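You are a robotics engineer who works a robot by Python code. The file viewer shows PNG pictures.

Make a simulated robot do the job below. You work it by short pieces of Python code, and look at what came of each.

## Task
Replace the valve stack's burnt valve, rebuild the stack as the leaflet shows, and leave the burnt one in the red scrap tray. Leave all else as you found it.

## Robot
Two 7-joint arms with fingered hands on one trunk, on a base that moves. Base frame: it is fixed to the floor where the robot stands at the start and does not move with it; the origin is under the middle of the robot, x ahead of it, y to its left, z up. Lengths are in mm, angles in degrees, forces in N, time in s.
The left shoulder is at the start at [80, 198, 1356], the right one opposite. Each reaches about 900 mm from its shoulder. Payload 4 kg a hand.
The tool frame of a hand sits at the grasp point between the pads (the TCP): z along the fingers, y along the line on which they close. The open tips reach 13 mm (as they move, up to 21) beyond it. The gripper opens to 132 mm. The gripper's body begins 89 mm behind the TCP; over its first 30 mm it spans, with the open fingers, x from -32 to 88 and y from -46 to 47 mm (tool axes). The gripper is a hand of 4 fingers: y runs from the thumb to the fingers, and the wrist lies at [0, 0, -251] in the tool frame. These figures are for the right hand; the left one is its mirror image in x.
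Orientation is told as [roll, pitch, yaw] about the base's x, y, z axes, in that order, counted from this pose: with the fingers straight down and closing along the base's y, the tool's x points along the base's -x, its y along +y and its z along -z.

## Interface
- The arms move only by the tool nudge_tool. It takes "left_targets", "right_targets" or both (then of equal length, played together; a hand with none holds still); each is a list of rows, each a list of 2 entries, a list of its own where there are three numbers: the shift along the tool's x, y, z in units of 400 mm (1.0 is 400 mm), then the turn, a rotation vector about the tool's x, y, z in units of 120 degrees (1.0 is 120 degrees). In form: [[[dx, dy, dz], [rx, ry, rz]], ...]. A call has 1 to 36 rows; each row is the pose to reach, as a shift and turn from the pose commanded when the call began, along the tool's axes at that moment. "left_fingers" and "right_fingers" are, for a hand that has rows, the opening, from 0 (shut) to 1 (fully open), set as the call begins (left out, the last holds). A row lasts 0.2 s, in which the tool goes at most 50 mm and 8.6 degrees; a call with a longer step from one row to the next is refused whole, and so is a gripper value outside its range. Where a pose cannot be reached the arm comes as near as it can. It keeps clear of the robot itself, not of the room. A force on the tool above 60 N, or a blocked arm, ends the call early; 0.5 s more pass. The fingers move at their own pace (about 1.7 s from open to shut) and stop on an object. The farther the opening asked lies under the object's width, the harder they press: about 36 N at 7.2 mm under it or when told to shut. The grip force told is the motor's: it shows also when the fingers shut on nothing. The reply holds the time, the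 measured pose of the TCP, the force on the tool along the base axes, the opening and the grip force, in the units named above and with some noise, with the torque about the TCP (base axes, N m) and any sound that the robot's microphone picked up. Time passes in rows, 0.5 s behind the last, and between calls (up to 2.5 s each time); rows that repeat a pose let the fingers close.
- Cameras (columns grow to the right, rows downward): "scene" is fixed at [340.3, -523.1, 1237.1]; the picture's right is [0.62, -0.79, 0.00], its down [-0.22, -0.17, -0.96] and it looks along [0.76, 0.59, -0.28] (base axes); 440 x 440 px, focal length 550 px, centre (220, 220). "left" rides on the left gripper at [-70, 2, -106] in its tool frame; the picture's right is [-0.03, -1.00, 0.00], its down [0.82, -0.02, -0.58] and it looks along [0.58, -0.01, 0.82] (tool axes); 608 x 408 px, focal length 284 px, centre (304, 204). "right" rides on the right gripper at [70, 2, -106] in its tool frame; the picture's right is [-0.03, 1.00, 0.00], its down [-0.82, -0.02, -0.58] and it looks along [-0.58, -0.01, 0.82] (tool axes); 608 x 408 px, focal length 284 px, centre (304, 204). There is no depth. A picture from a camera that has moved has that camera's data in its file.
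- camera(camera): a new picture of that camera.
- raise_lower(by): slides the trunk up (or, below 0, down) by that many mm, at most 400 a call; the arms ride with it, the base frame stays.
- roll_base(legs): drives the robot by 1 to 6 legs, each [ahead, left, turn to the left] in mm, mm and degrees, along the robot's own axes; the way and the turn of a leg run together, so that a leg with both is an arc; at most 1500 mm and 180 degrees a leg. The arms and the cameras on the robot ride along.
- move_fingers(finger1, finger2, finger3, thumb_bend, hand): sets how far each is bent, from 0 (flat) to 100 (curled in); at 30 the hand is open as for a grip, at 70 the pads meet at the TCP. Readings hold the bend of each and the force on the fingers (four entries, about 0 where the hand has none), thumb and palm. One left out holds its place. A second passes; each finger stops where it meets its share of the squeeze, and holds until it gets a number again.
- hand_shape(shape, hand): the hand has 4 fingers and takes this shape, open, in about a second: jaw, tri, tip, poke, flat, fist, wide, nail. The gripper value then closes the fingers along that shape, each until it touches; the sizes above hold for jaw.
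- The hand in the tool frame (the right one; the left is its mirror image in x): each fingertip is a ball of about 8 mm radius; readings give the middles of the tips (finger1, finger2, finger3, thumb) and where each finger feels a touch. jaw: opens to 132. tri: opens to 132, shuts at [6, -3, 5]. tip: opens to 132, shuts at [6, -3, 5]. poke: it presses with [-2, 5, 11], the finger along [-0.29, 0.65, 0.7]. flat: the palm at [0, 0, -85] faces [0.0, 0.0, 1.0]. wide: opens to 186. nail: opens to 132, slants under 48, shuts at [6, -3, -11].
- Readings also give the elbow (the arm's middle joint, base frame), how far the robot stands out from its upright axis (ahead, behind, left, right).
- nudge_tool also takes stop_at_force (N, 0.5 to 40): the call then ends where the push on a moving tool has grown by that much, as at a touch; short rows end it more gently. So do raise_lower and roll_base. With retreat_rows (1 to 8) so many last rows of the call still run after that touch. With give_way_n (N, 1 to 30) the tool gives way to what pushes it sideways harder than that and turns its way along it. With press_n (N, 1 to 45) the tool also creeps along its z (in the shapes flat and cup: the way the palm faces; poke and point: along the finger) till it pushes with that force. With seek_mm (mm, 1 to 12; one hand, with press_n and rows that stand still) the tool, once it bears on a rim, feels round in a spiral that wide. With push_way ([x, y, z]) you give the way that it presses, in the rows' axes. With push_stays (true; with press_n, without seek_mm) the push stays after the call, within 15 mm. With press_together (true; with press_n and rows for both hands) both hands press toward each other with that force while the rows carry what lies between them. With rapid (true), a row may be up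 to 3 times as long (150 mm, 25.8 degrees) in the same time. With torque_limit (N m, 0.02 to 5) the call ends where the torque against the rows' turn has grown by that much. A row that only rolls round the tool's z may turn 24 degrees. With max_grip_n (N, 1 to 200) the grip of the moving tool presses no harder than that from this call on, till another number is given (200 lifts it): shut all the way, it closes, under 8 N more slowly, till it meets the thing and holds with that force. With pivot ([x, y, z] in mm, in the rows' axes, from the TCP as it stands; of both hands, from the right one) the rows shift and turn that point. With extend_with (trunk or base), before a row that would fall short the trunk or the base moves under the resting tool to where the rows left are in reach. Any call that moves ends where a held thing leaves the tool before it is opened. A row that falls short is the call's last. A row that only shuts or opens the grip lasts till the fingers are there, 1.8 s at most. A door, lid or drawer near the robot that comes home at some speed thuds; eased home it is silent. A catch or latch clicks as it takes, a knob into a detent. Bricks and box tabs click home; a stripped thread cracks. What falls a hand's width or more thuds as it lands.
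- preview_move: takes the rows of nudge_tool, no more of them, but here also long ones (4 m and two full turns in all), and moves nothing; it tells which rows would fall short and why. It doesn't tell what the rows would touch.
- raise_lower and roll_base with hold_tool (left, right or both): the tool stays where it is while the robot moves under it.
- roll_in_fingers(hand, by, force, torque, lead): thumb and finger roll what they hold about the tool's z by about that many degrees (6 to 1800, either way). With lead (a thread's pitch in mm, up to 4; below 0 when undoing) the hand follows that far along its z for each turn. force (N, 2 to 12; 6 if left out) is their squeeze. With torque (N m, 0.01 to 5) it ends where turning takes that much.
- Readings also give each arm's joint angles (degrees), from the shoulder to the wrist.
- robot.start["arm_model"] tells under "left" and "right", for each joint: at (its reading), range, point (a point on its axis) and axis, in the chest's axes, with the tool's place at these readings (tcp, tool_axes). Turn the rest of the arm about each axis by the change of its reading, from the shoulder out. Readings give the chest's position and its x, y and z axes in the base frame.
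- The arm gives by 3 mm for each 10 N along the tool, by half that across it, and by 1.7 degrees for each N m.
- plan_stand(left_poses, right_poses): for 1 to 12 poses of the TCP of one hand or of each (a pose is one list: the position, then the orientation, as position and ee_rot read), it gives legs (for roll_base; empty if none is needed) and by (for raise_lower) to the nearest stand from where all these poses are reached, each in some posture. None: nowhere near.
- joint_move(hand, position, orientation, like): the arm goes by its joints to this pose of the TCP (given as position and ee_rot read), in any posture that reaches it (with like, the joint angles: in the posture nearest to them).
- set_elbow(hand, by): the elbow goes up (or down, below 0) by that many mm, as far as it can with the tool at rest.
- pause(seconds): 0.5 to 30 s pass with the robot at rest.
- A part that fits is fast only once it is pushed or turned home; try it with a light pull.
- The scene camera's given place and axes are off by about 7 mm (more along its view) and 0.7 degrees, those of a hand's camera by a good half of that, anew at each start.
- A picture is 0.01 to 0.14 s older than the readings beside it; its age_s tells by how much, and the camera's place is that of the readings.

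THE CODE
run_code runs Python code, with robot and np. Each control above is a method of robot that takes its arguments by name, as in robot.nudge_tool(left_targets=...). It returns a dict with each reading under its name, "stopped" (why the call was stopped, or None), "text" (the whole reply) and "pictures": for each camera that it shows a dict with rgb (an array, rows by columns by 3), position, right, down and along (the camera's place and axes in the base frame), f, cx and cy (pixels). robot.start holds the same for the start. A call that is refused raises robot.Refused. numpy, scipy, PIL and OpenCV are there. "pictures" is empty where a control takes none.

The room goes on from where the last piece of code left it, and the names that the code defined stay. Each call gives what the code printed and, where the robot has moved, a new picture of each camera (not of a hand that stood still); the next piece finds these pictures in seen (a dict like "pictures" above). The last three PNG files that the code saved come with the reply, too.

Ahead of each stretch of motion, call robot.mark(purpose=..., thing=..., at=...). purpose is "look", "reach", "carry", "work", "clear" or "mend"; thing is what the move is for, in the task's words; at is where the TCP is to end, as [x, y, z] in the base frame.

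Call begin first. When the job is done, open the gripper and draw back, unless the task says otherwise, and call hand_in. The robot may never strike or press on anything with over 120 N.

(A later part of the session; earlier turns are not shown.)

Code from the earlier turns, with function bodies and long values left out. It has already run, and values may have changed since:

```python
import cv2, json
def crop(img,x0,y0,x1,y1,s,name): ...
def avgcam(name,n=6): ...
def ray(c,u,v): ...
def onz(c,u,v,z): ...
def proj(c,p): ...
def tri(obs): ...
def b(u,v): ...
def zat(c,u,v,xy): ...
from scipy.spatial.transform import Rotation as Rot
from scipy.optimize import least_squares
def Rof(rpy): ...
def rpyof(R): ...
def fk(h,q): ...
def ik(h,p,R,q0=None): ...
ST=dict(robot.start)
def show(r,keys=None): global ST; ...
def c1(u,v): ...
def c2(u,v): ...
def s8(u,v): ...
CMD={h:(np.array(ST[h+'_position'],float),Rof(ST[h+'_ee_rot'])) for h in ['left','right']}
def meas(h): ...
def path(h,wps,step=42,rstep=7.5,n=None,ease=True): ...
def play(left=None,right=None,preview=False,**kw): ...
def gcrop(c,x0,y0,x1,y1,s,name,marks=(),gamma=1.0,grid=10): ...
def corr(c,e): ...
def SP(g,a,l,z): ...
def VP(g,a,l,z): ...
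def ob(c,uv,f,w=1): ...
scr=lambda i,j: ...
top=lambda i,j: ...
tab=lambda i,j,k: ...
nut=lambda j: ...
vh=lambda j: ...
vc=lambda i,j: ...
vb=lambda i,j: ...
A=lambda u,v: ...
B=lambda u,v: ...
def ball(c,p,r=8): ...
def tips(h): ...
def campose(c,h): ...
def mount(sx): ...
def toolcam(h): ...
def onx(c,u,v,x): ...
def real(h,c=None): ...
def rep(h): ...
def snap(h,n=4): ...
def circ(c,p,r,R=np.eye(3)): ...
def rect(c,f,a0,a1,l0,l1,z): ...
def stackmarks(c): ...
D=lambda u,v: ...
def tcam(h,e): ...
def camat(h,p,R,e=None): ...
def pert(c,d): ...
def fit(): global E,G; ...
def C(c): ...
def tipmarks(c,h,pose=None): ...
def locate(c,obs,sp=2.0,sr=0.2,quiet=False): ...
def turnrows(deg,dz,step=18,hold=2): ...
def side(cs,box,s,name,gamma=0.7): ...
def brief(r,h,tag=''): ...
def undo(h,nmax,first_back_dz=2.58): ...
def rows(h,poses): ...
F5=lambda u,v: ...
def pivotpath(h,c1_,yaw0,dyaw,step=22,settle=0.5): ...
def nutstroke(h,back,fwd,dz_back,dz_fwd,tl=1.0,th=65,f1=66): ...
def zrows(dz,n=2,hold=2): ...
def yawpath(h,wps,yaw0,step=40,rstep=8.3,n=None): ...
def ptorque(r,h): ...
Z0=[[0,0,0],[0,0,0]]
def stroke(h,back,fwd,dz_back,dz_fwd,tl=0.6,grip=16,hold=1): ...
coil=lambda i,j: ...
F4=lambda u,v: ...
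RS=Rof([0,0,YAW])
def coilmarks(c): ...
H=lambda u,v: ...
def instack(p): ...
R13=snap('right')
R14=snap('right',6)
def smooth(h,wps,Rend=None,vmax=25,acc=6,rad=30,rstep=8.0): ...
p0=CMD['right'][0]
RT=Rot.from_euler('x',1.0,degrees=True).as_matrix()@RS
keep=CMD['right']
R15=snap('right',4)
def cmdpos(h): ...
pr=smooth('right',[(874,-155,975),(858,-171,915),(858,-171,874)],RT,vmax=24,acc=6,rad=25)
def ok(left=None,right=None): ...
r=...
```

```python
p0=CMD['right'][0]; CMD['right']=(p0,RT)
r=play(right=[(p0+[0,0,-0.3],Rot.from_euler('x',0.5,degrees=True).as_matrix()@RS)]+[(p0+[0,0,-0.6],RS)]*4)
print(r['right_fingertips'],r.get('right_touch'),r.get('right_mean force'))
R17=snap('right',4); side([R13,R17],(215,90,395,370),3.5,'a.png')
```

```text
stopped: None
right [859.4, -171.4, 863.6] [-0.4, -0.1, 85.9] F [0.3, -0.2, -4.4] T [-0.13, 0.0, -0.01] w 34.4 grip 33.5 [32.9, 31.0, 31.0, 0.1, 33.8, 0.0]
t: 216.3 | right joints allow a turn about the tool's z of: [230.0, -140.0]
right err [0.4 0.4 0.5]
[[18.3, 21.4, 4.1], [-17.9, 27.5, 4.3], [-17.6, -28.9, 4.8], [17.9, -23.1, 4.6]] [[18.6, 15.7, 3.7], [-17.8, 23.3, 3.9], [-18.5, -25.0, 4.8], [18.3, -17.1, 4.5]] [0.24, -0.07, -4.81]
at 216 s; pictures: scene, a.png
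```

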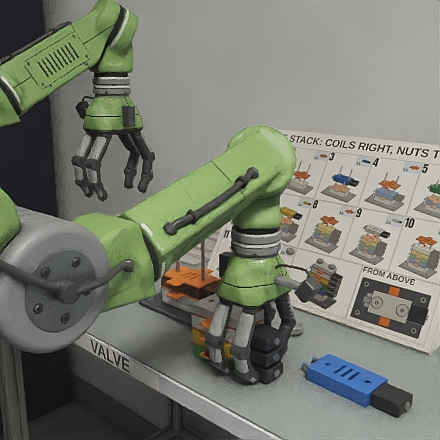

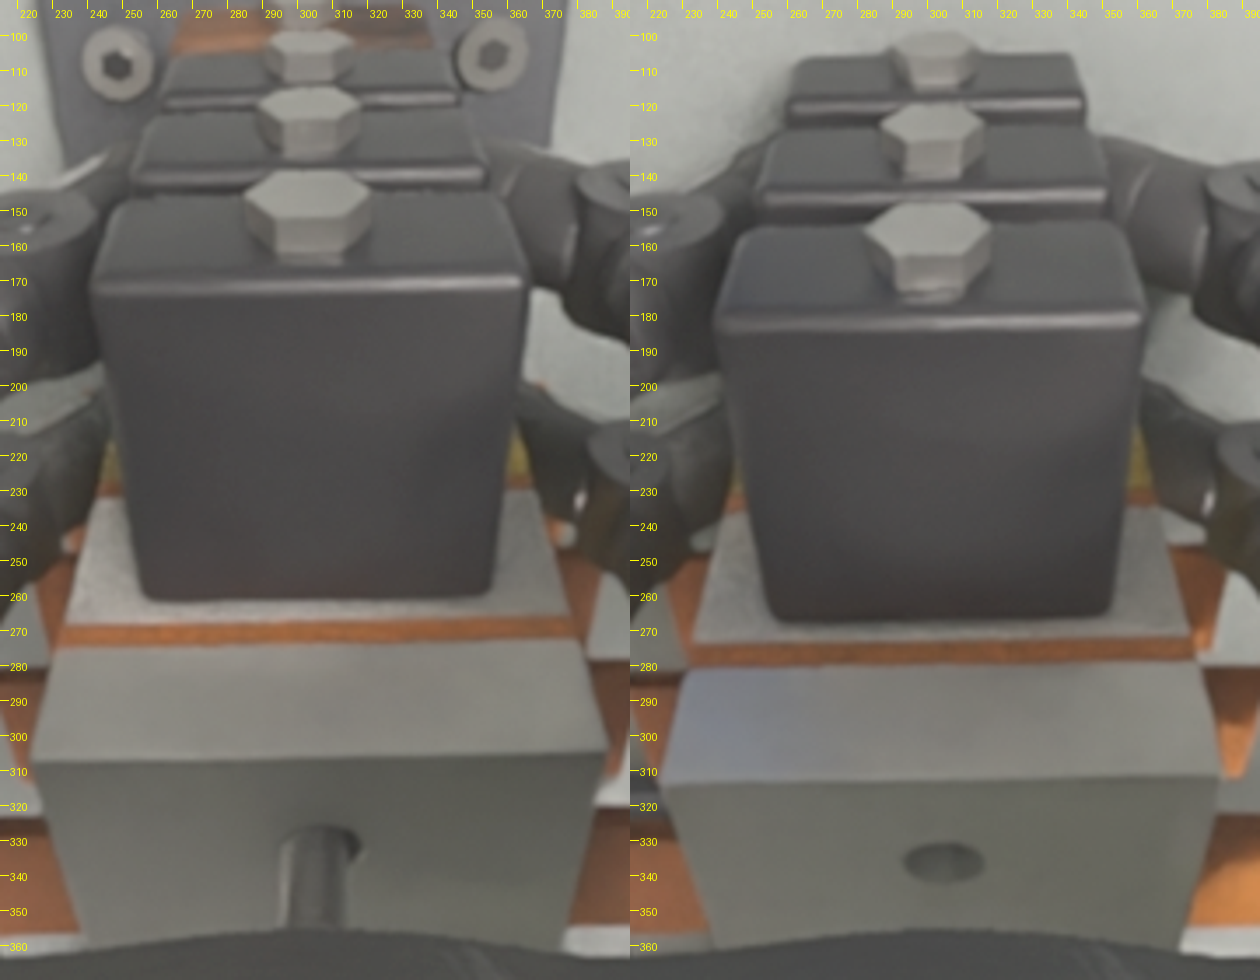

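```python
p0=CMD['right'][0]
r=play(right=[(p0+[0,0,-0.7],RS)]+[(p0+[0,0,-1.5],RS)]*5,right_fingers=0,max_grip_n=5)
print(r['right_fingertips'],r.get('right_touch'),r.get('right_mean force'))
R18=snap('right',4); side([R13,R18],(215,90,395,370),3.5,'a.png')
```

```text
stopped: None
right [859.4, -170.4, 863.6] [-0.5, -0.2, 85.9] F [0.1, -0.2, 1.0] T [-0.07, -0.04, 0.01] w 36.1 grip 5.2 [7.9, 4.8, 6.6, 0.1, 7.3, 0.0]
t: 218.0 | right joints allow a turn about the tool's z of: [230.0, -140.0]
right err [0.4 1.4 2. ]
[[18.1, 22.2, 5.1], [-18.0, 29.1, 4.5], [-16.7, -30.9, 4.1], [19.1, -24.0, 5.2]] [[18.1, 16.9, 7.0], [-18.1, 22.5, 4.8], [-18.2, -27.1, 7.9], [19.5, -20.3, 6.8]] [-0.9, -0.47, 0.28]
at 218 s; pictures: scene, a.png
```

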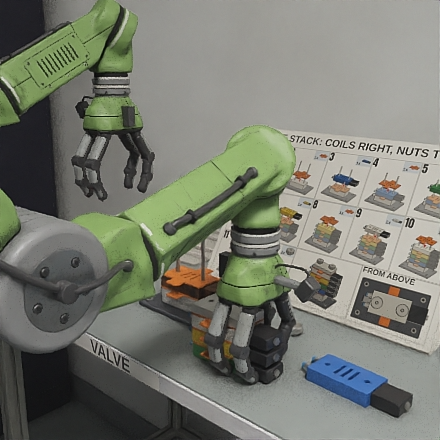

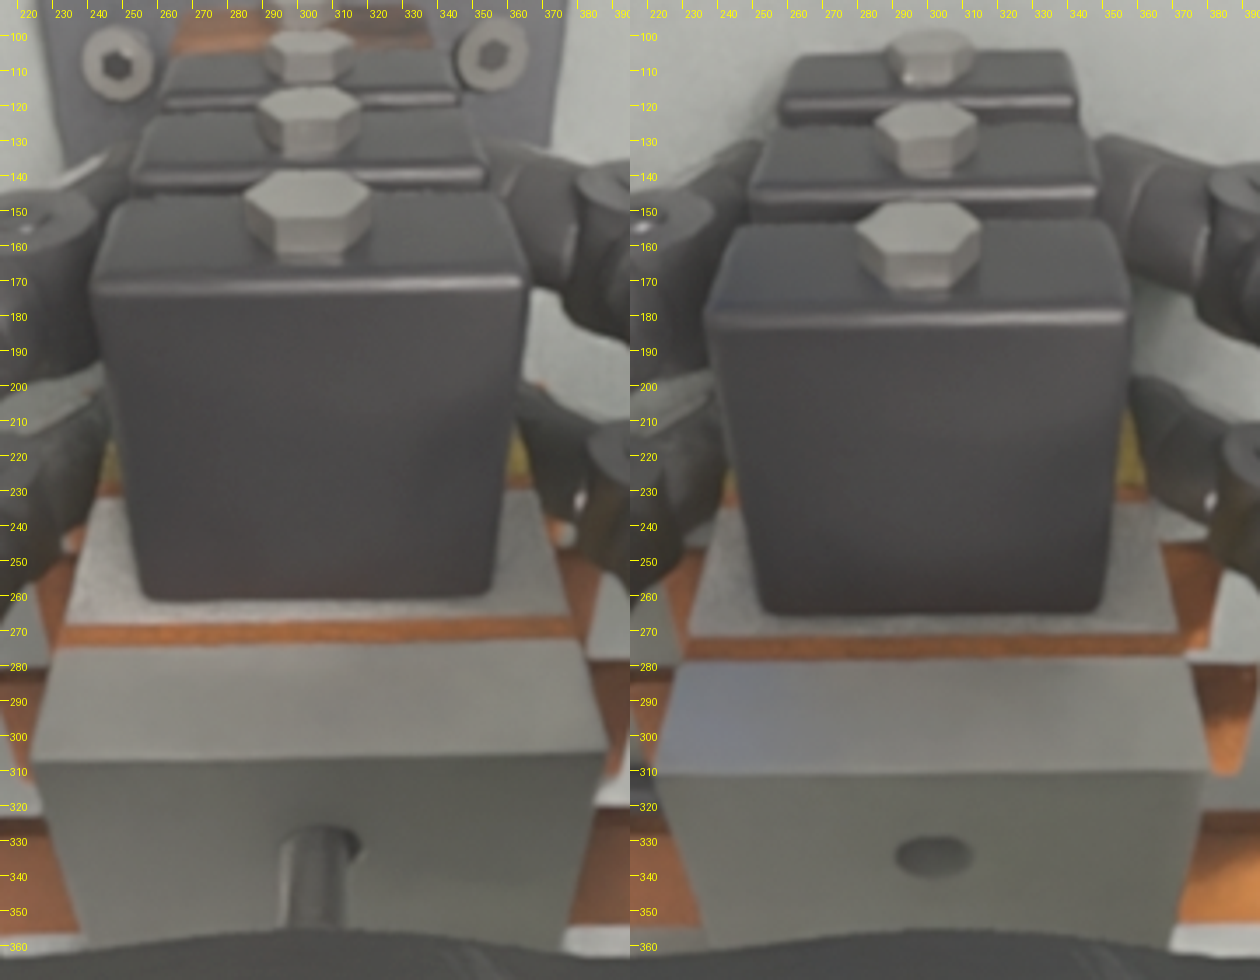

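```python
p0=CMD['right'][0]
r=play(right=[(p0+[0,0,0.8],RS)]*6,right_fingers=0,max_grip_n=1)
print(r['right_fingertips'],r.get('right_touch'),r.get('right_mean force'))
R18=snap('right',4); side([R13,R18],(215,90,395,370),3.5,'a.png')
```

```text
stopped: None
right [858.8, -171.6, 865.7] [-0.5, -0.3, 86.0] F [0.2, 1.1, -0.6] T [-0.03, -0.01, 0.02] w 35.3 grip 1.0 [3.6, 0.8, 0.8, 0.0, 3.3, 0.1]
t: 219.3 | right joints allow a turn about the tool's z of: [230.0, -140.0]
right err [-0.2  0.2  3.3]
[[17.8, 22.8, 5.6], [-18.0, 29.9, 4.6], [-18.4, -31.5, 6.2], [18.8, -24.1, 5.8]] [[19.3, 19.0, 9.9], [-18.3, 23.3, 6.8], [-18.4, -25.5, 6.6], [18.5, -20.9, 9.4]] [0.62, 1.46, 0.04]
at 219 s; pictures: scene, a.png
```

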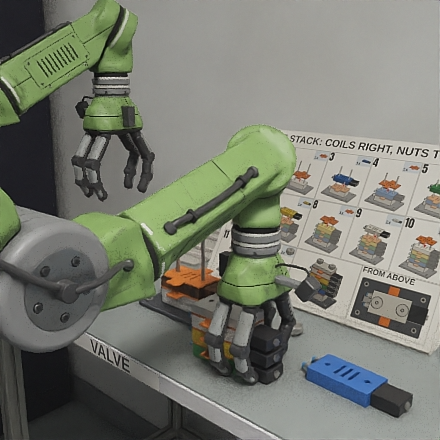

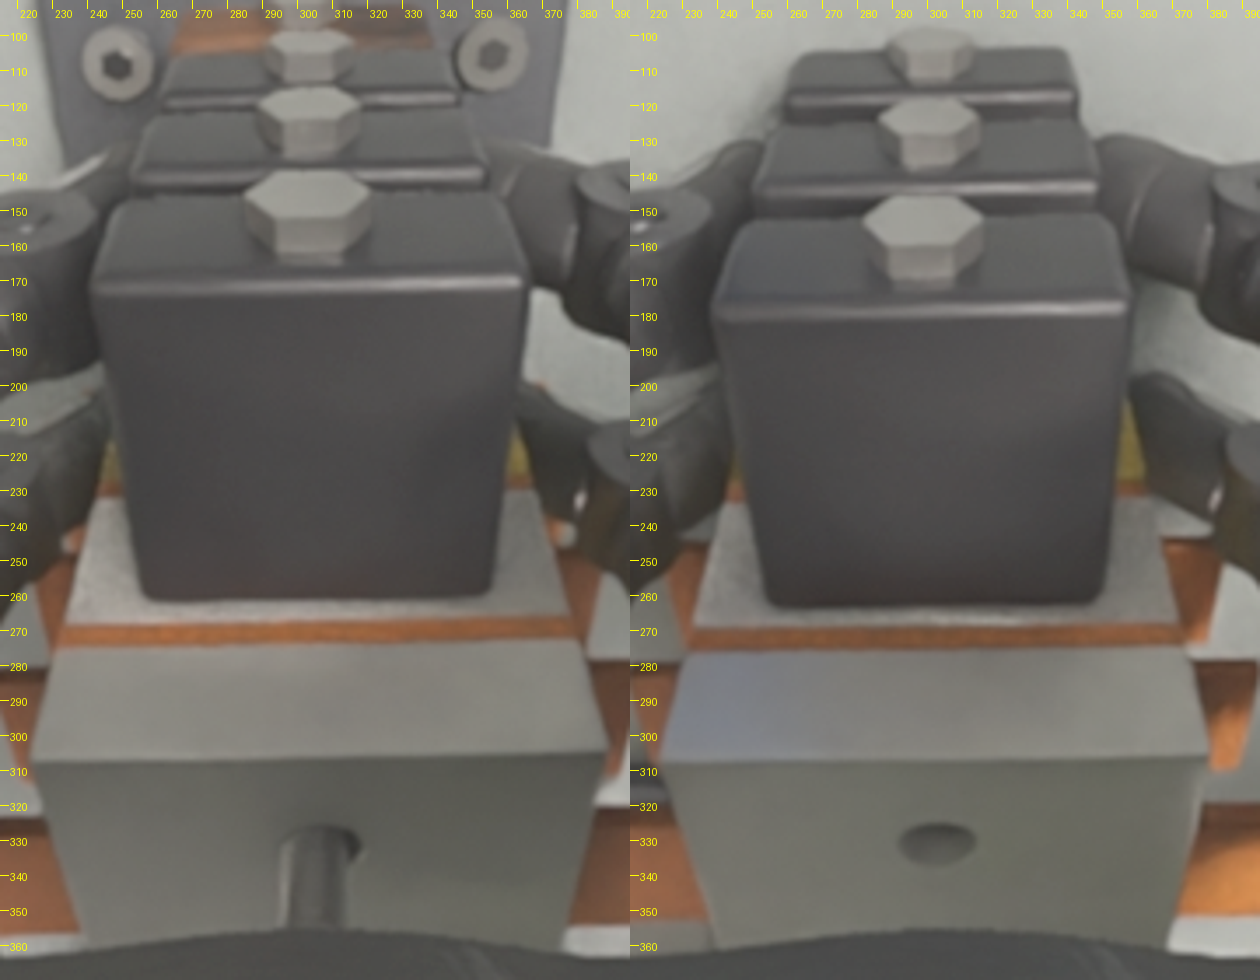

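```python
R19=snap('right',4)
robot.mark(purpose='clear',thing='green valve with the parts on it',at=[865,-172,965])
p0=CMD['right'][0]
r=play(right=[(p0+[0,0,0.0],RS)]*2,right_fingers=74/132)
print(r['right_fingertips'],r.get('right_touch'),r.get('right_mean force'))
R20=snap('right',4); side([R19,R20],(215,90,395,370),3.5,'a.png')
```

```text
stopped: None
right [858.2, -171.3, 864.8] [-0.5, -0.3, 86.0] F [-1.0, 0.2, -0.3] T [0.01, -0.01, 0.04] w 74.8 grip 0.1 [0.0, 0.1, 0.1, 0.0, 0.1, 0.1]
t: 221.8 | right joints allow a turn about the tool's z of: [230.0, -140.0]
right err [-0.8  0.5  2.4]
[[18.6, 46.4, 4.7], [-17.6, 45.6, 5.2], [-17.9, -45.3, 5.1], [19.2, -44.6, 4.2]] None [-0.09, -0.16, -0.16]
at 222 s; pictures: scene, right, a.png
```

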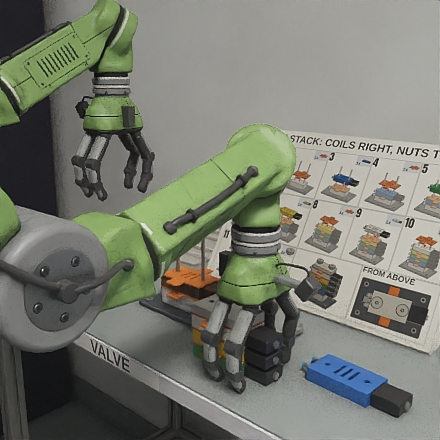

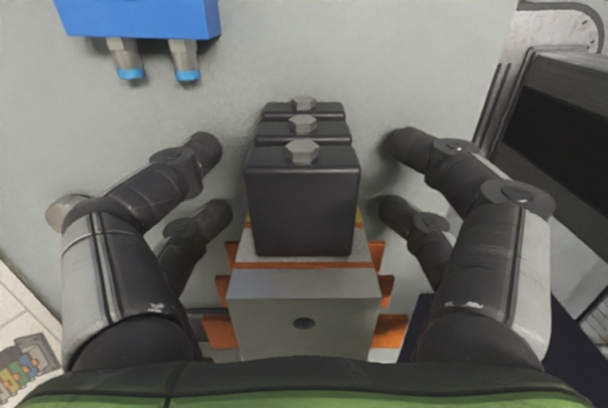

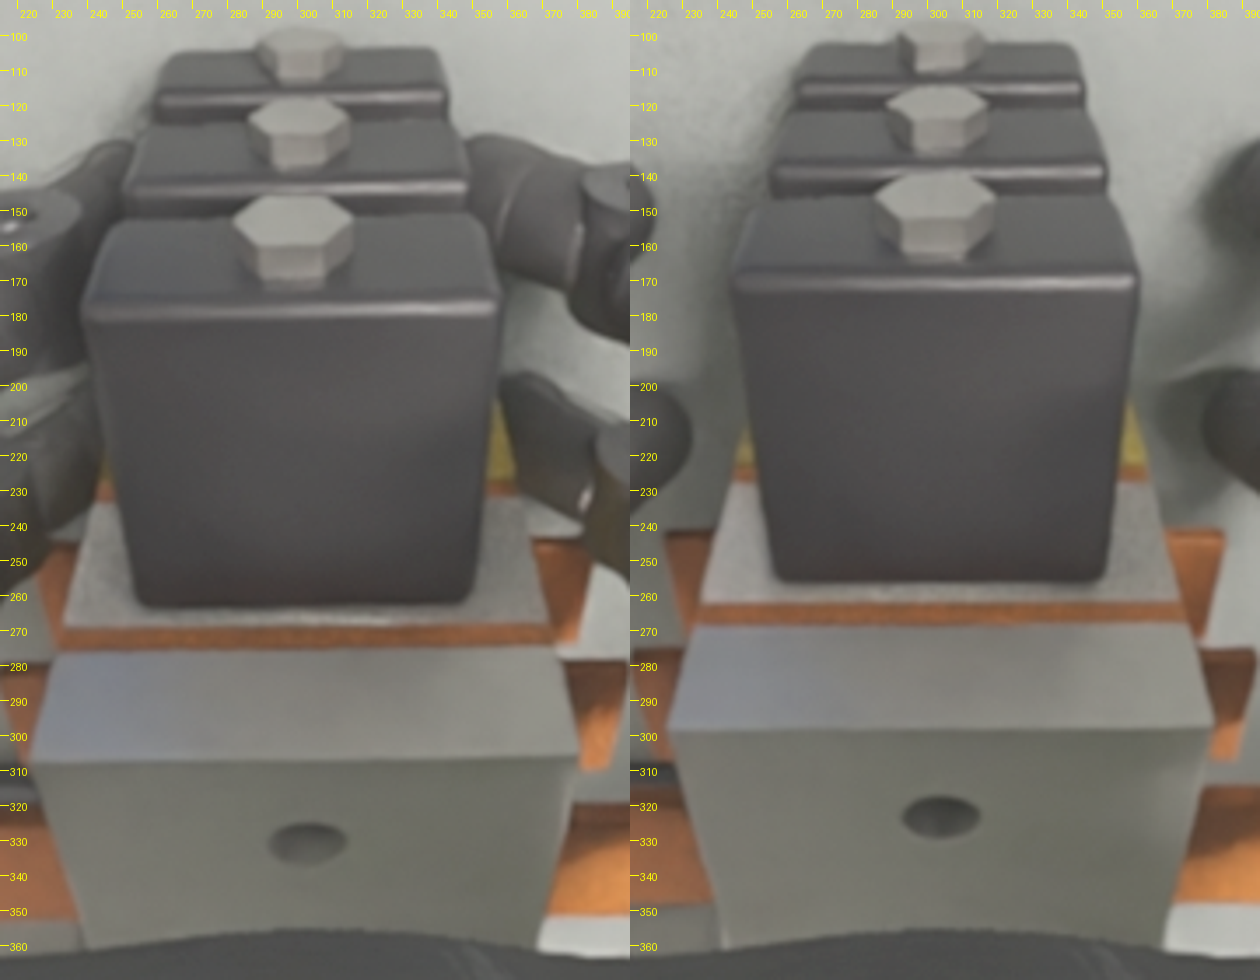

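```python
tcr=toolcam('right')
def edge3d(c,uv1,uv2,width):
    """two ends of an edge that lies along the tool's y: their 3-D places"""
    o,d1=ray(c,*uv1); _,d2=ray(c,*uv2)
    f=lambda t:[np.linalg.norm(d1*t[0]-d2*t[1])-width,(d1*t[0]-d2*t[1])[2]]
    t=least_squares(f,[80,80]).x; return o+d1*t[0],o+d2*t[1]
X=lambda u,v,k:(215+(u-630*k)/3.5,90+v/3.5)
print('R13 plate edge',np.round(edge3d(tcr,X(32,760,0),X(607,752,0),47.4),1))
print('R20 plate edge',np.round(edge3d(tcr,X(668,729,1),X(1213,727,1),47.4),1))
print('R19 plate edge',np.round(edge3d(tcr,X(30,762,0),X(578,757,0),47.4),1))
print('R14 plate edge',np.round(edge3d(tcr,X(38,775,0),X(607,766,0),47.4),1))
print('R13 coil',np.round(edge3d(tcr,X(91,290,0),X(527,279,0),32.4),1))
print('R20 coil',np.round(edge3d(tcr,X(731,286,1),X(1141,278,1),32.4),1))
R20['d']=np.zeros(6); print(campose(R20,'right')[0], campose(R13,'right')[0])
gcrop(R20,40,0,260,110,5,'a.png',marks=[rect(C(R20),VP,-24,24,-42,42,G['Vz']),rect(C(R20),VP,-24,24,-42,42,G['Zt'])])
```

```text
R13 plate edge [[  0.7 -22.8 -62.9]
 [  0.5  24.6 -62.9]]
R20 plate edge [[ -0.9 -23.5 -58.7]
 [ -1.9  23.8 -58.7]]
R19 plate edge [[ -2.9 -24.2 -60.6]
 [ -3.4  23.2 -60.6]]
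R14 plate edge [[ -1.2 -22.6 -63.1]
 [ -1.2  24.8 -63.1]]
R13 coil [[ 36.2 -15.  -47.5]
 [ 36.2  17.4 -47.5]]
R20 coil [[ 34.2 -15.4 -43.3]
 [ 34.   17.  -43.3]]
[ 858.97500386 -170.86593917  865.15044636] [947.02303534 -28.07013031 917.17059132]
at 222 s; pictures: a.png
```

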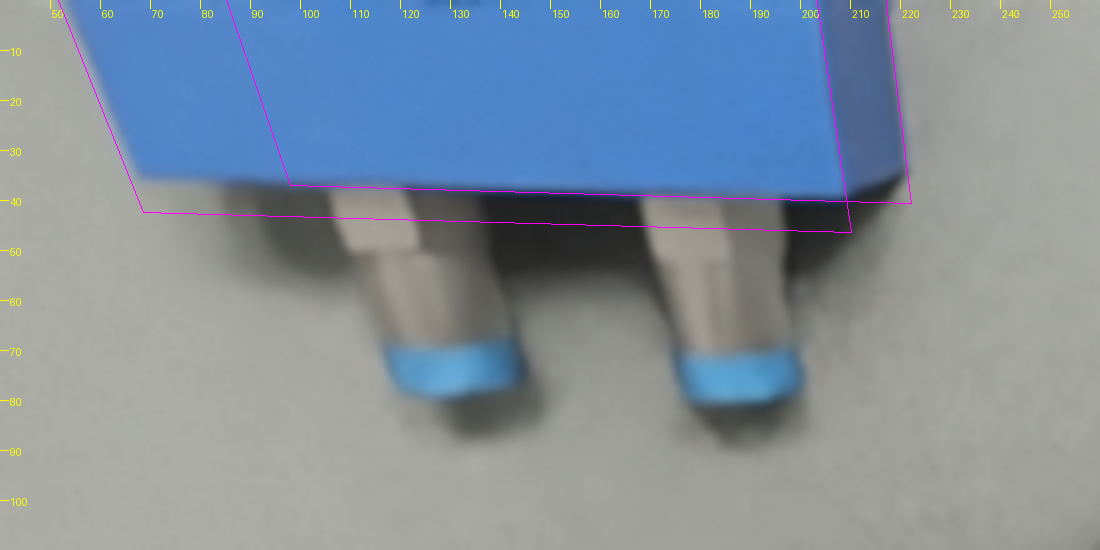

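```python
print(ST['chest position'],ST['chest axes'])
cc=C(R20)
for uv in [(138,178),(847,198)]: print(onz(cc,40+uv[0]/5,uv[1]/5,867).round(1))
def ikw(h,p,R,dz=0,dy=0,dx=0):
    Rc=np.array(ST['chest axes']).T; pc=np.array(ST['chest position'])+Rc@np.array([dx,dy,dz])
    q,e=ik(h,Rc.T@(np.array(p)-pc),Rc.T@R,ST[h+'_joint angles']); return f'e{e:.0f} '+str(q.round(0))
for dz,dy in [(0,0),(-60,0),(-100,0),(-140,0),(0,-80),(0,-110)]:
    print(dz,dy)
    print('  L new',ikw('left',(903,-279,866),Rof([0,0,83]),dz,dy))
    print('  L new up',ikw('left',(903,-279,1000),Rof([0,0,83]),dz,dy))
    print('  L rods',ikw('left',(950,12,1025),Rof([0,0,86]),dz,dy))
    print('  L tray',ikw('left',(950,330,875),Rof([0,0,108]),dz,dy))
    print('  L tray up',ikw('left',(950,330,960),Rof([0,0,108]),dz,dy))
    print('  R park',ikw('right',(950,-440,980),Rof([0,0,86]),dz,dy))
```

```text
[429.2, 35.1, 1337.4] [[0.9974, -0.0721, -0.0019], [0.0721, 0.9974, 0.0], [0.0019, -0.0002, 1.0]]
[ 931.8 -241.6  867. ]
[ 884.3 -235.5  867. ]
0 0
  L new e19 [-49.  71. -12.  19. 154.  89.  20.]
  L new up e0 [-49.  67.   6.  22. 141. 117.   7.]
  L rods e0 [-22.   7.  68.  42. 106. 164. -52.]
  L tray e0 [ 18.  -6.  57.  52. 134. 129. -42.]
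  L tray up e0 [ 18.  -6.  67.  52. 118. 151. -58.]
  R park e0 [ 27.  21.  55.  32. 128. 138. -79.]
-60 0
  L new e5 [-49.  76. -12.  19. 150.  98.  16.]
  L new up e0 [-49.  68.  11.  23. 134. 129.  -0.]
  L rods e0 [-22.  10.  85.  22. 106. 164. -52.]
  L tray e0 [ 18.  -6.  64.  53. 123. 144. -53.]
  L tray up e0 [ 18.  -6.  81.  43. 107. 163. -69.]
  R park e0 [ 27.  23.  65.  24. 122. 146. -85.]
-100 0
  L new e0 [-49.  71.  -2.  20. 145. 108.  11.]
  L new up e0 [-49.  72.  11.  24. 129. 135.  -5.]
  L rods e0 [-22.  16.  93.   9. 106. 164. -52.]
  L tray e0 [ 18.  -6.  70.  51. 115. 154. -61.]
  L tray up e0 [ 18.  -5.  93.  30. 106. 164. -70.]
  R park e0 [ 27.  27.  70.  17. 119. 150. -88.]
-140 0
  L new e0 [-49.  67.   7.  22. 140. 118.   6.]
  L new up e0 [-49.  77.   9.  23. 126. 141.  -9.]
  L rods e11 [-22.  22.  95.   2. 106. 164. -52.]
  L tray e0 [ 18.  -6.  79.  44. 108. 162. -68.]
  L tray up e18 [ 18.   2.  95.  21. 106. 164. -70.]
  R park e0 [ 27.  32.  74.   8. 116. 153. -91.]
0 -80
  L new e0 [-44.  39.  22.  28. 145. 108.   6.]
  L new up e0 [-44.  38.  35.  35. 127. 138. -12.]
  L rods e0 [-13.  -1.  77.  42. 106. 164. -61.]
  L tray e0 [ 27.   2.  54.  45. 136. 125. -49.]
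  L tray up e0 [ 27.   2.  64.  46. 122. 145. -63.]
  R park e0 [ 18.  11.  64.  35. 125. 142. -74.]
0 -110
  L new e0 [-41.  31.  30.  32. 143. 113.   1.]
  L new up e0 [-41.  31.  41.  39. 123. 144. -19.]
  L rods e0 [ -9.  -3.  79.  42. 106. 164. -65.]
  L tray e0 [ 30.   6.  52.  42. 137. 124. -51.]
  L tray up e0 [ 30.   6.  61.  43. 124. 143. -64.]
  R park e0 [ 15.   8.  66.  36. 124. 143. -71.]
at 222 s; pictures: none, as the robot has not moved
```

```python
SUB=dict(cmd=CMD['right'],read=meas('right'),pic=R20)
CMD['right']=(np.array([858.6,-171.2,864.8]),Rot.from_euler('xyz',[-0.3,-0.1,0],degrees=True).as_matrix()@RS)
tg=SP(G,0,18,928)
robot.mark(purpose='reach',thing='gasket',at=SP(G,0,18,913).round(0).tolist())
pr=smooth('right',[(859,-172,958),(944,-110,965),SP(G,0,0,945),tg],RS,vmax=40,acc=12,rad=25)
if ok(right=pr):
    r=play(right=pr,right_fingers=104/132,max_grip_n=200)
    R21=snap('right'); R21['d']=np.zeros(6); L15=snap('left'); L15['d']=np.zeros(6)
    def gmarks(c,k):
        c=C(c); z=G['g0']+k*G['gp']
        M=[rect(c,SP,-23.7,23.7,-41.7,41.7,z),rect(c,SP,-41.8,41.8,-11,11,z)]
        for j in (-1,1):
            M+=[circ(c,SP(G,0,27.9*j,z),3.6),circ(c,SP(G,0,27.9*j,G['zr']),3)]
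            for i in (-1,1): M.append(proj(c,SP(G,i*G['sa'],j*G['sl'],G['zs'])))
        return M
    gcrop(R21,140,0,470,300,3.5,'a.png',marks=gmarks(R21,1),gamma=0.8)
    gcrop(L15,220,160,400,408,4.5,'b.png',marks=gmarks(L15,1),gamma=0.7)
```

```text
stopped: None
right [953.4, 28.5, 927.4] [-0.5, -0.3, 86.0] F [-0.9, 0.0, -0.2] T [0.01, -0.02, 0.03] w 102.0 grip 0.1 [0.0, 0.0, 0.0, 0.0, 0.0, 0.0]
t: 225.2 | right joints allow a turn about the tool's z of: [210.0, -160.0]
right err [ 2.  -1.6 -0.6]
at 225 s; pictures: scene, right, a.png, b.png
```

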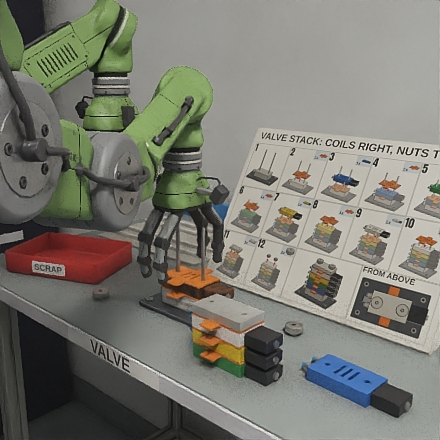

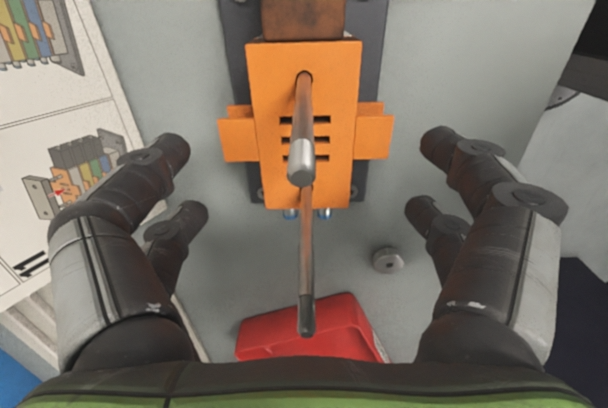

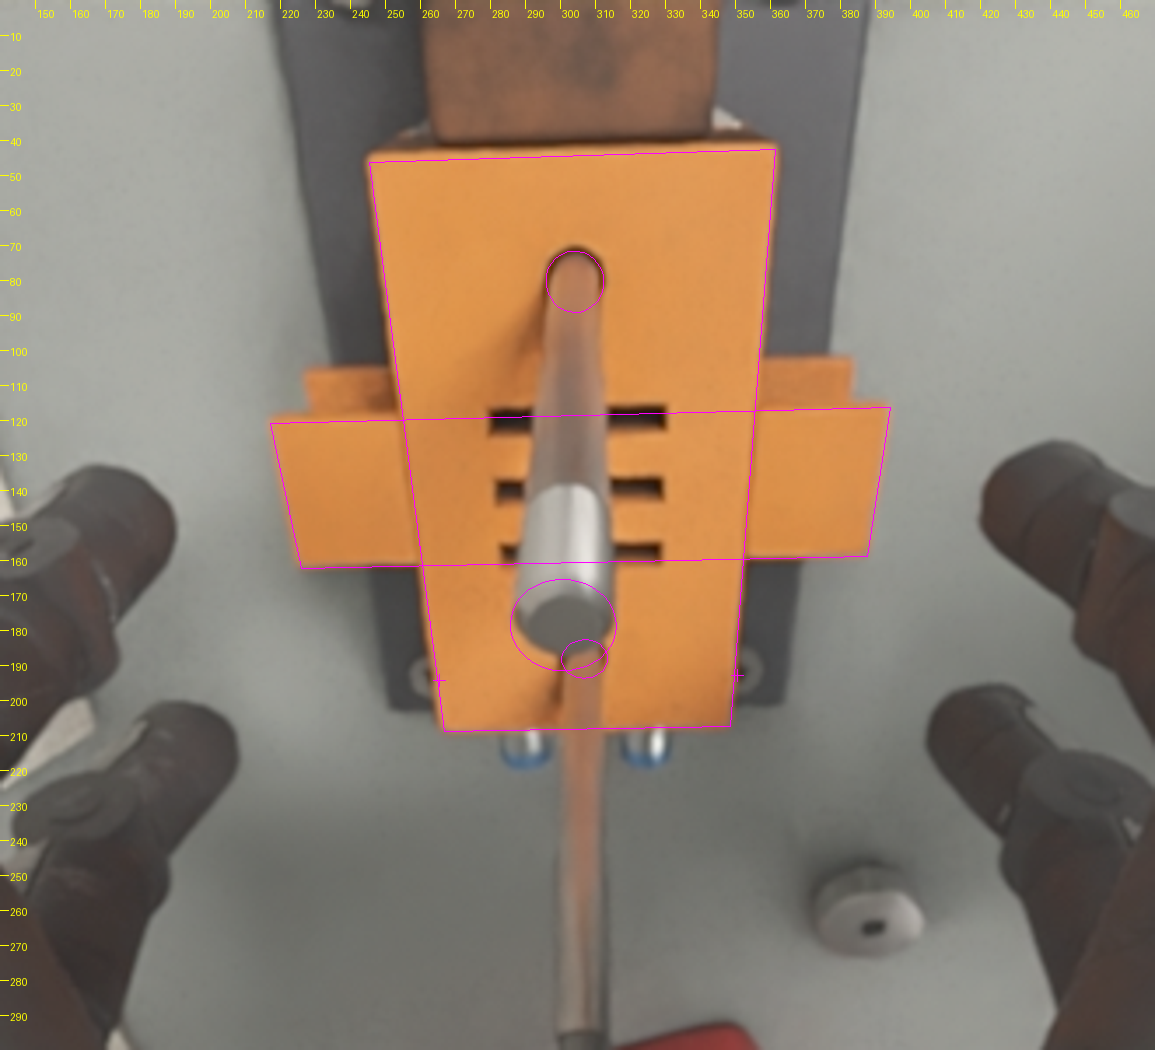

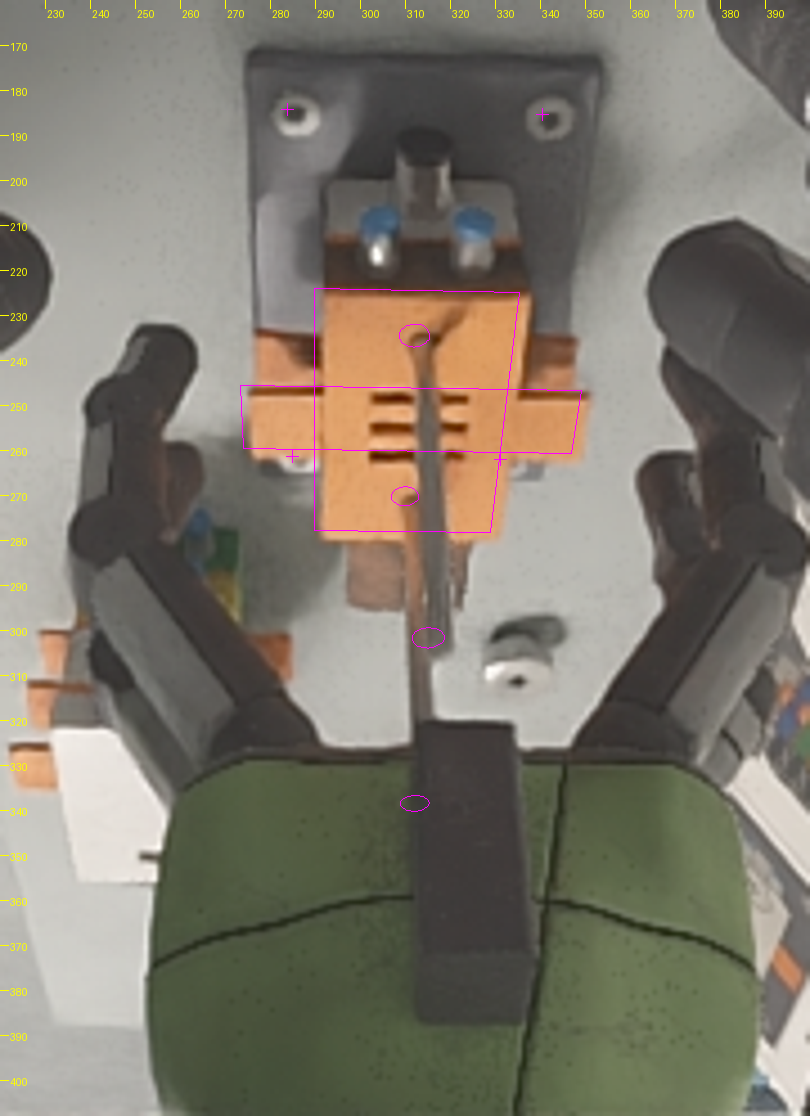

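```python
H=lambda u,v:(140+u/3.5,v/3.5)
gc=lambda i,j,k:(lambda g:SP(g,i*g['W'],j*g['L'],g['g0']+k*g['gp']))
rod=lambda j:(lambda g:SP(g,0,j*g['rs'],g['zr']))
o21=[((366,158),gc(1,-1,1)),((778,147),gc(-1,-1,1)),((441,731),gc(1,1,1)),((733,725),gc(-1,1,1)),((270,423),tab(1,-1,1)),((298,568),tab(1,1,1)),((890,405),tab(-1,-1,1)),((868,556),tab(-1,1,1)),((566,626),rod(-1)),((304,372),tab(1,-1,0)),((853,360),tab(-1,-1,0))]
p,R=locate(R21,[(H(*uv),f(G)) for uv,f in o21])
print(instack(p))
gcrop(R21,280,150,335,350,6,'a.png',marks=gmarks(R21,1),gamma=0.8)
print('palm',np.round(proj(C(L15),[p+R@np.array([-35,y,-85]) for y in (-20,20)]),1),np.round(proj(C(L15),[p+R@np.array([-32,y,-89]) for y in (-20,20)]),1))
```

```text
locate right [952.6  28.5 926.1] [-0.2  -0.5  85.95] d [-0.02  0.42 -0.47  0.08  0.14  0.06] res [ 0.5  0.2 -0.6 -0.2  0.5  0.2 -1.   0.4 -0.5 -0.4  0.3 -0.1  0.3  0.3
 -0.3 -0.2 -0.1 -0.  -0.1  0.4  0.8 -0.3]
[  1.30467025  16.44537609 926.07183915]
palm [[347.  307.9]
 [291.4 307.2]] [[347.2 315.3]
 [291.2 314.7]]
at 225 s; pictures: a.png
```

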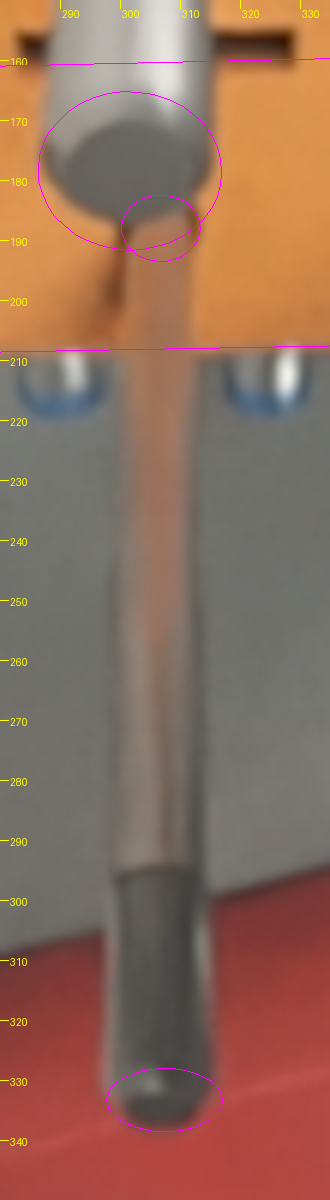

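```python
CMD['right']=(p,Rof([-0.3,-0.4,85.95]))
tg=SP(G,0,18,912.5)
r=play(right=path('right',[(tg,RS)],step=5),stop_at_force=4)
if not r['stopped']:
    r=play(right=[CMD['right']]*3,right_fingers=74/132,max_grip_n=7)
    print(r['right_fingertips'],r.get('right_touch'),r.get('right_mean force'))
R22=snap('right'); R22['d']=np.zeros(6); L16=snap('left'); L16['d']=np.zeros(6)
gcrop(R22,140,0,470,300,3.5,'a.png',marks=gmarks(R22,1),gamma=0.8)
gcrop(L16,220,160,400,408,4.5,'b.png',gamma=0.7)
```

```text
stopped: None
right [950.9, 30.7, 913.3] [0.1, 0.1, 85.8] F [0.3, 0.5, -0.1] T [0.01, 0.0, 0.02] w 102.0 grip 0.0 [0.0, 0.0, 0.0, 0.1, 0.0, 0.0]
t: 226.7 | right joints allow a turn about the tool's z of: [210.0, -160.0]
right err [-0.5  0.6  0.8]
stopped: None
right [950.8, 30.7, 913.5] [0.1, 0.1, 85.8] F [-1.8, -0.5, 0.5] T [0.0, 0.04, -0.02] w 72.3 grip 0.9 [3.9, 0.1, 0.0, 0.1, 2.9, 0.0]
t: 228.6 | right joints allow a turn about the tool's z of: [210.0, -160.0]
right err [-0.6  0.6  1. ]
[[17.8, 46.2, 4.9], [-17.8, 36.6, 5.6], [-18.3, -36.5, 4.6], [19.0, -50.3, 5.5]] [[18.2, 40.0, 6.0], None, None, [19.4, -44.1, 5.2]] [-0.71, 0.07, -0.02]
at 229 s; pictures: scene, right, a.png, b.png
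```

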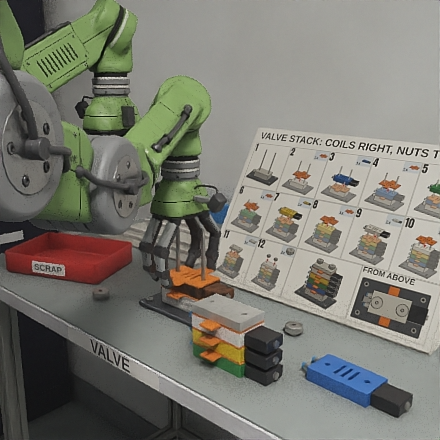

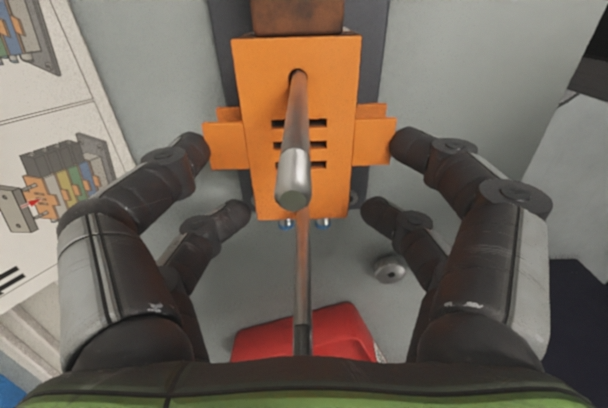

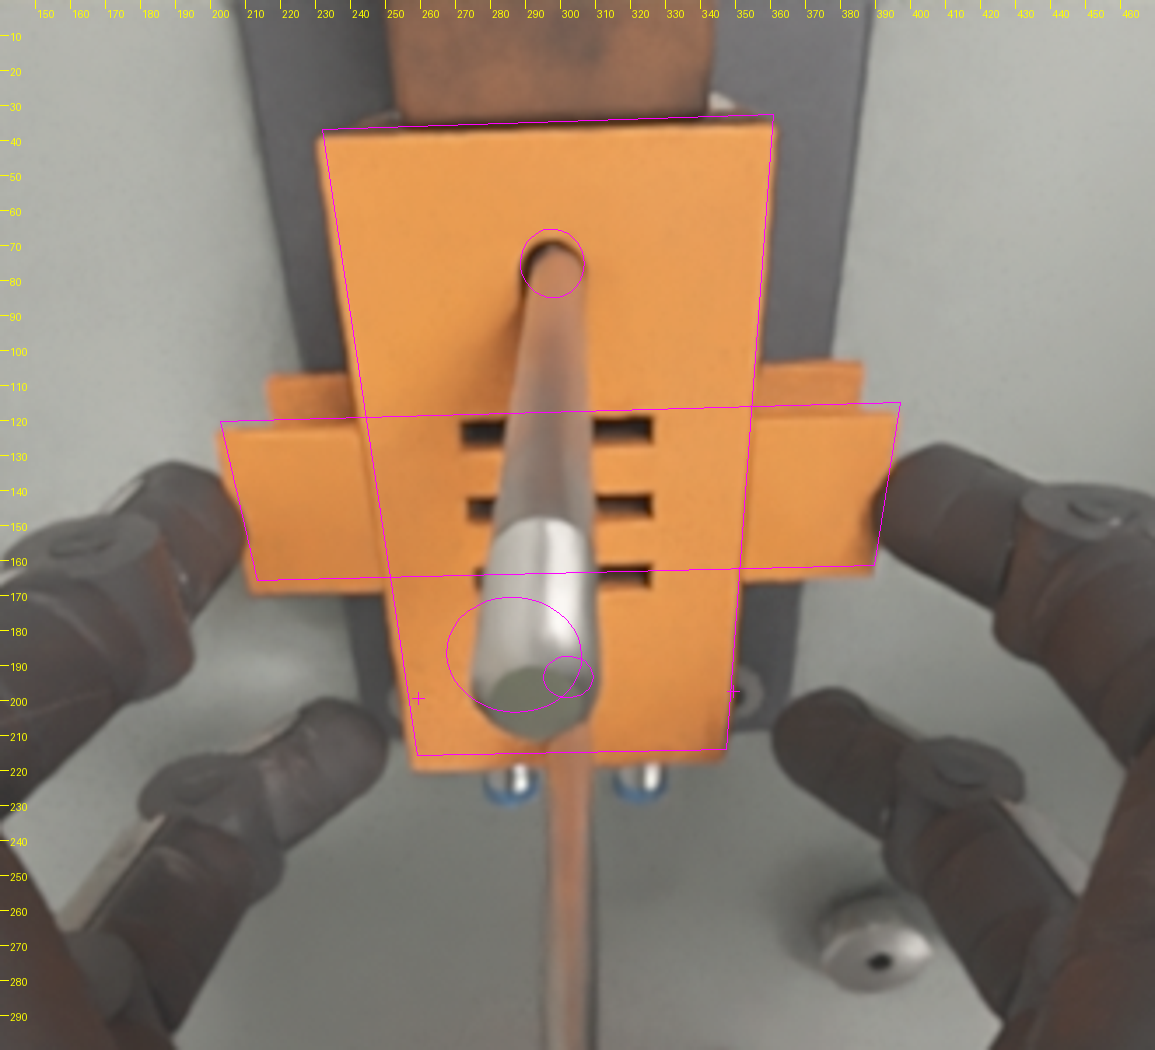

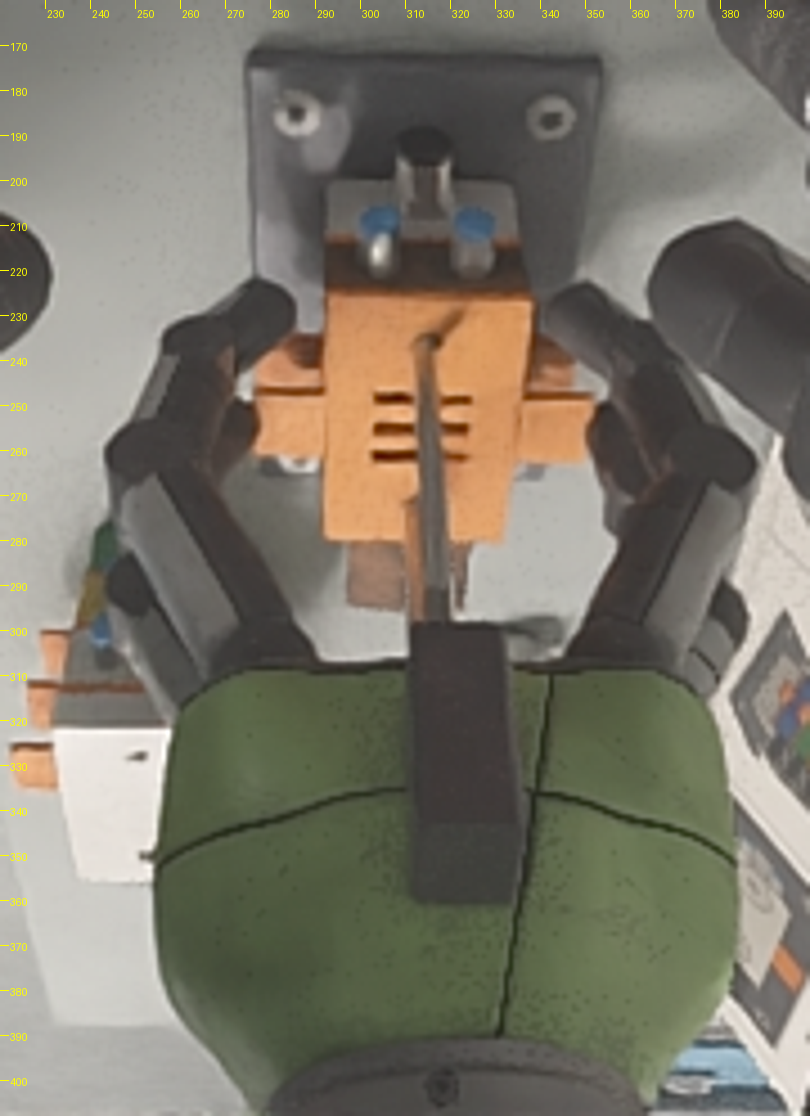

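```python
H=lambda u,v:(140+u/3.5,v/3.5)
p,R=locate(R22,[(H(*uv),f(G)) for uv,f in [((318,141),gc(1,-1,1)),((775,124),gc(-1,-1,1)),((411,771),gc(1,1,1)),((727,762),gc(-1,1,1)),((538,702),rod(-1)),((267,377),tab(1,-1,0)),((863,362),tab(-1,-1,0)),((217,431),tab(1,-1,1)),((249,593),tab(1,1,1)),((900,410),tab(-1,-1,1)),((873,574),tab(-1,1,1))]])
print(instack(p))
robot.mark(purpose='carry',thing='gasket',at=[950,-330,1000])
p0=CMD['right'][0]
r=play(right=[(p0+[0.3,0,3],RS),(p0+[0.6,0,8],RS),(p0+[0.6,0,8],RS)])
print(r['right_fingertips'],r.get('right_touch'),r.get('right_mean force'))
r=play(right=[CMD['right']]*3,right_fingers=54/132,max_grip_n=6)
print(r['right_fingertips'],r.get('right_touch'),r.get('right_mean force'))
R23=snap('right'); R23['d']=np.zeros(6)
gcrop(R23,140,0,470,300,3.5,'a.png',gamma=0.8)
```

```text
locate right [950.6  32.1 912.8] [ 0.7  -0.14 86.01] d [-0.08 -0.67 -1.97  0.26  0.67  0.15] res [ 0.3 -0.7  0.3  0.   1.2 -0.9 -0.4 -0.7 -0.3 -0.2 -2.5  0.9 -0.9  0.1
 -0.5  0.6  1.3 -0.   0.7  0.9  0.6  0.4]
[ -0.91723628  19.91609727 912.83961851]
stopped: None
right [951.0, 30.4, 921.5] [0.1, 0.1, 85.8] F [-1.3, -0.1, -1.4] T [0.0, 0.02, -0.03] w 73.7 grip 0.9 [2.5, 0.0, 0.0, 0.0, 1.8, 0.0]
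t: 229.4 | right joints allow a turn about the tool's z of: [210.0, -160.0]
right err [-1.   0.3  1. ]
[[17.8, 46.2, 4.9], [-17.8, 39.2, 4.8], [-17.7, -39.1, 5.4], [19.0, -50.3, 5.5]] [[18.4, 39.4, 8.4], None, None, [17.7, -44.1, 5.5]] None
stopped: stopped in row 3 (right hand): the held thing left the tool; the commanded pose is now the measured one
right [955.1, 30.5, 922.1] [-0.1, 0.2, 86.1] F [5.6, 0.1, 0.1] T [0.03, -0.03, 0.11] w 54.3 grip 6.2 [0.1, 0.0, 0.2, 0.0, 5.3, 0.0]
t: 230.5 | right joints allow a turn about the tool's z of: [210.0, -160.0] | stopped in row 3 (right hand): the held thing left the tool; the commanded pose is now the measured one
[[18.0, 23.7, 3.0], [-17.5, 23.5, 3.4], [-18.0, -25.3, 3.9], [19.4, -42.8, 4.6]] [None, None, None, [18.1, -38.0, 6.6]] [0.24, 0.17, -0.52]
at 230 s; pictures: scene, right, a.png
```

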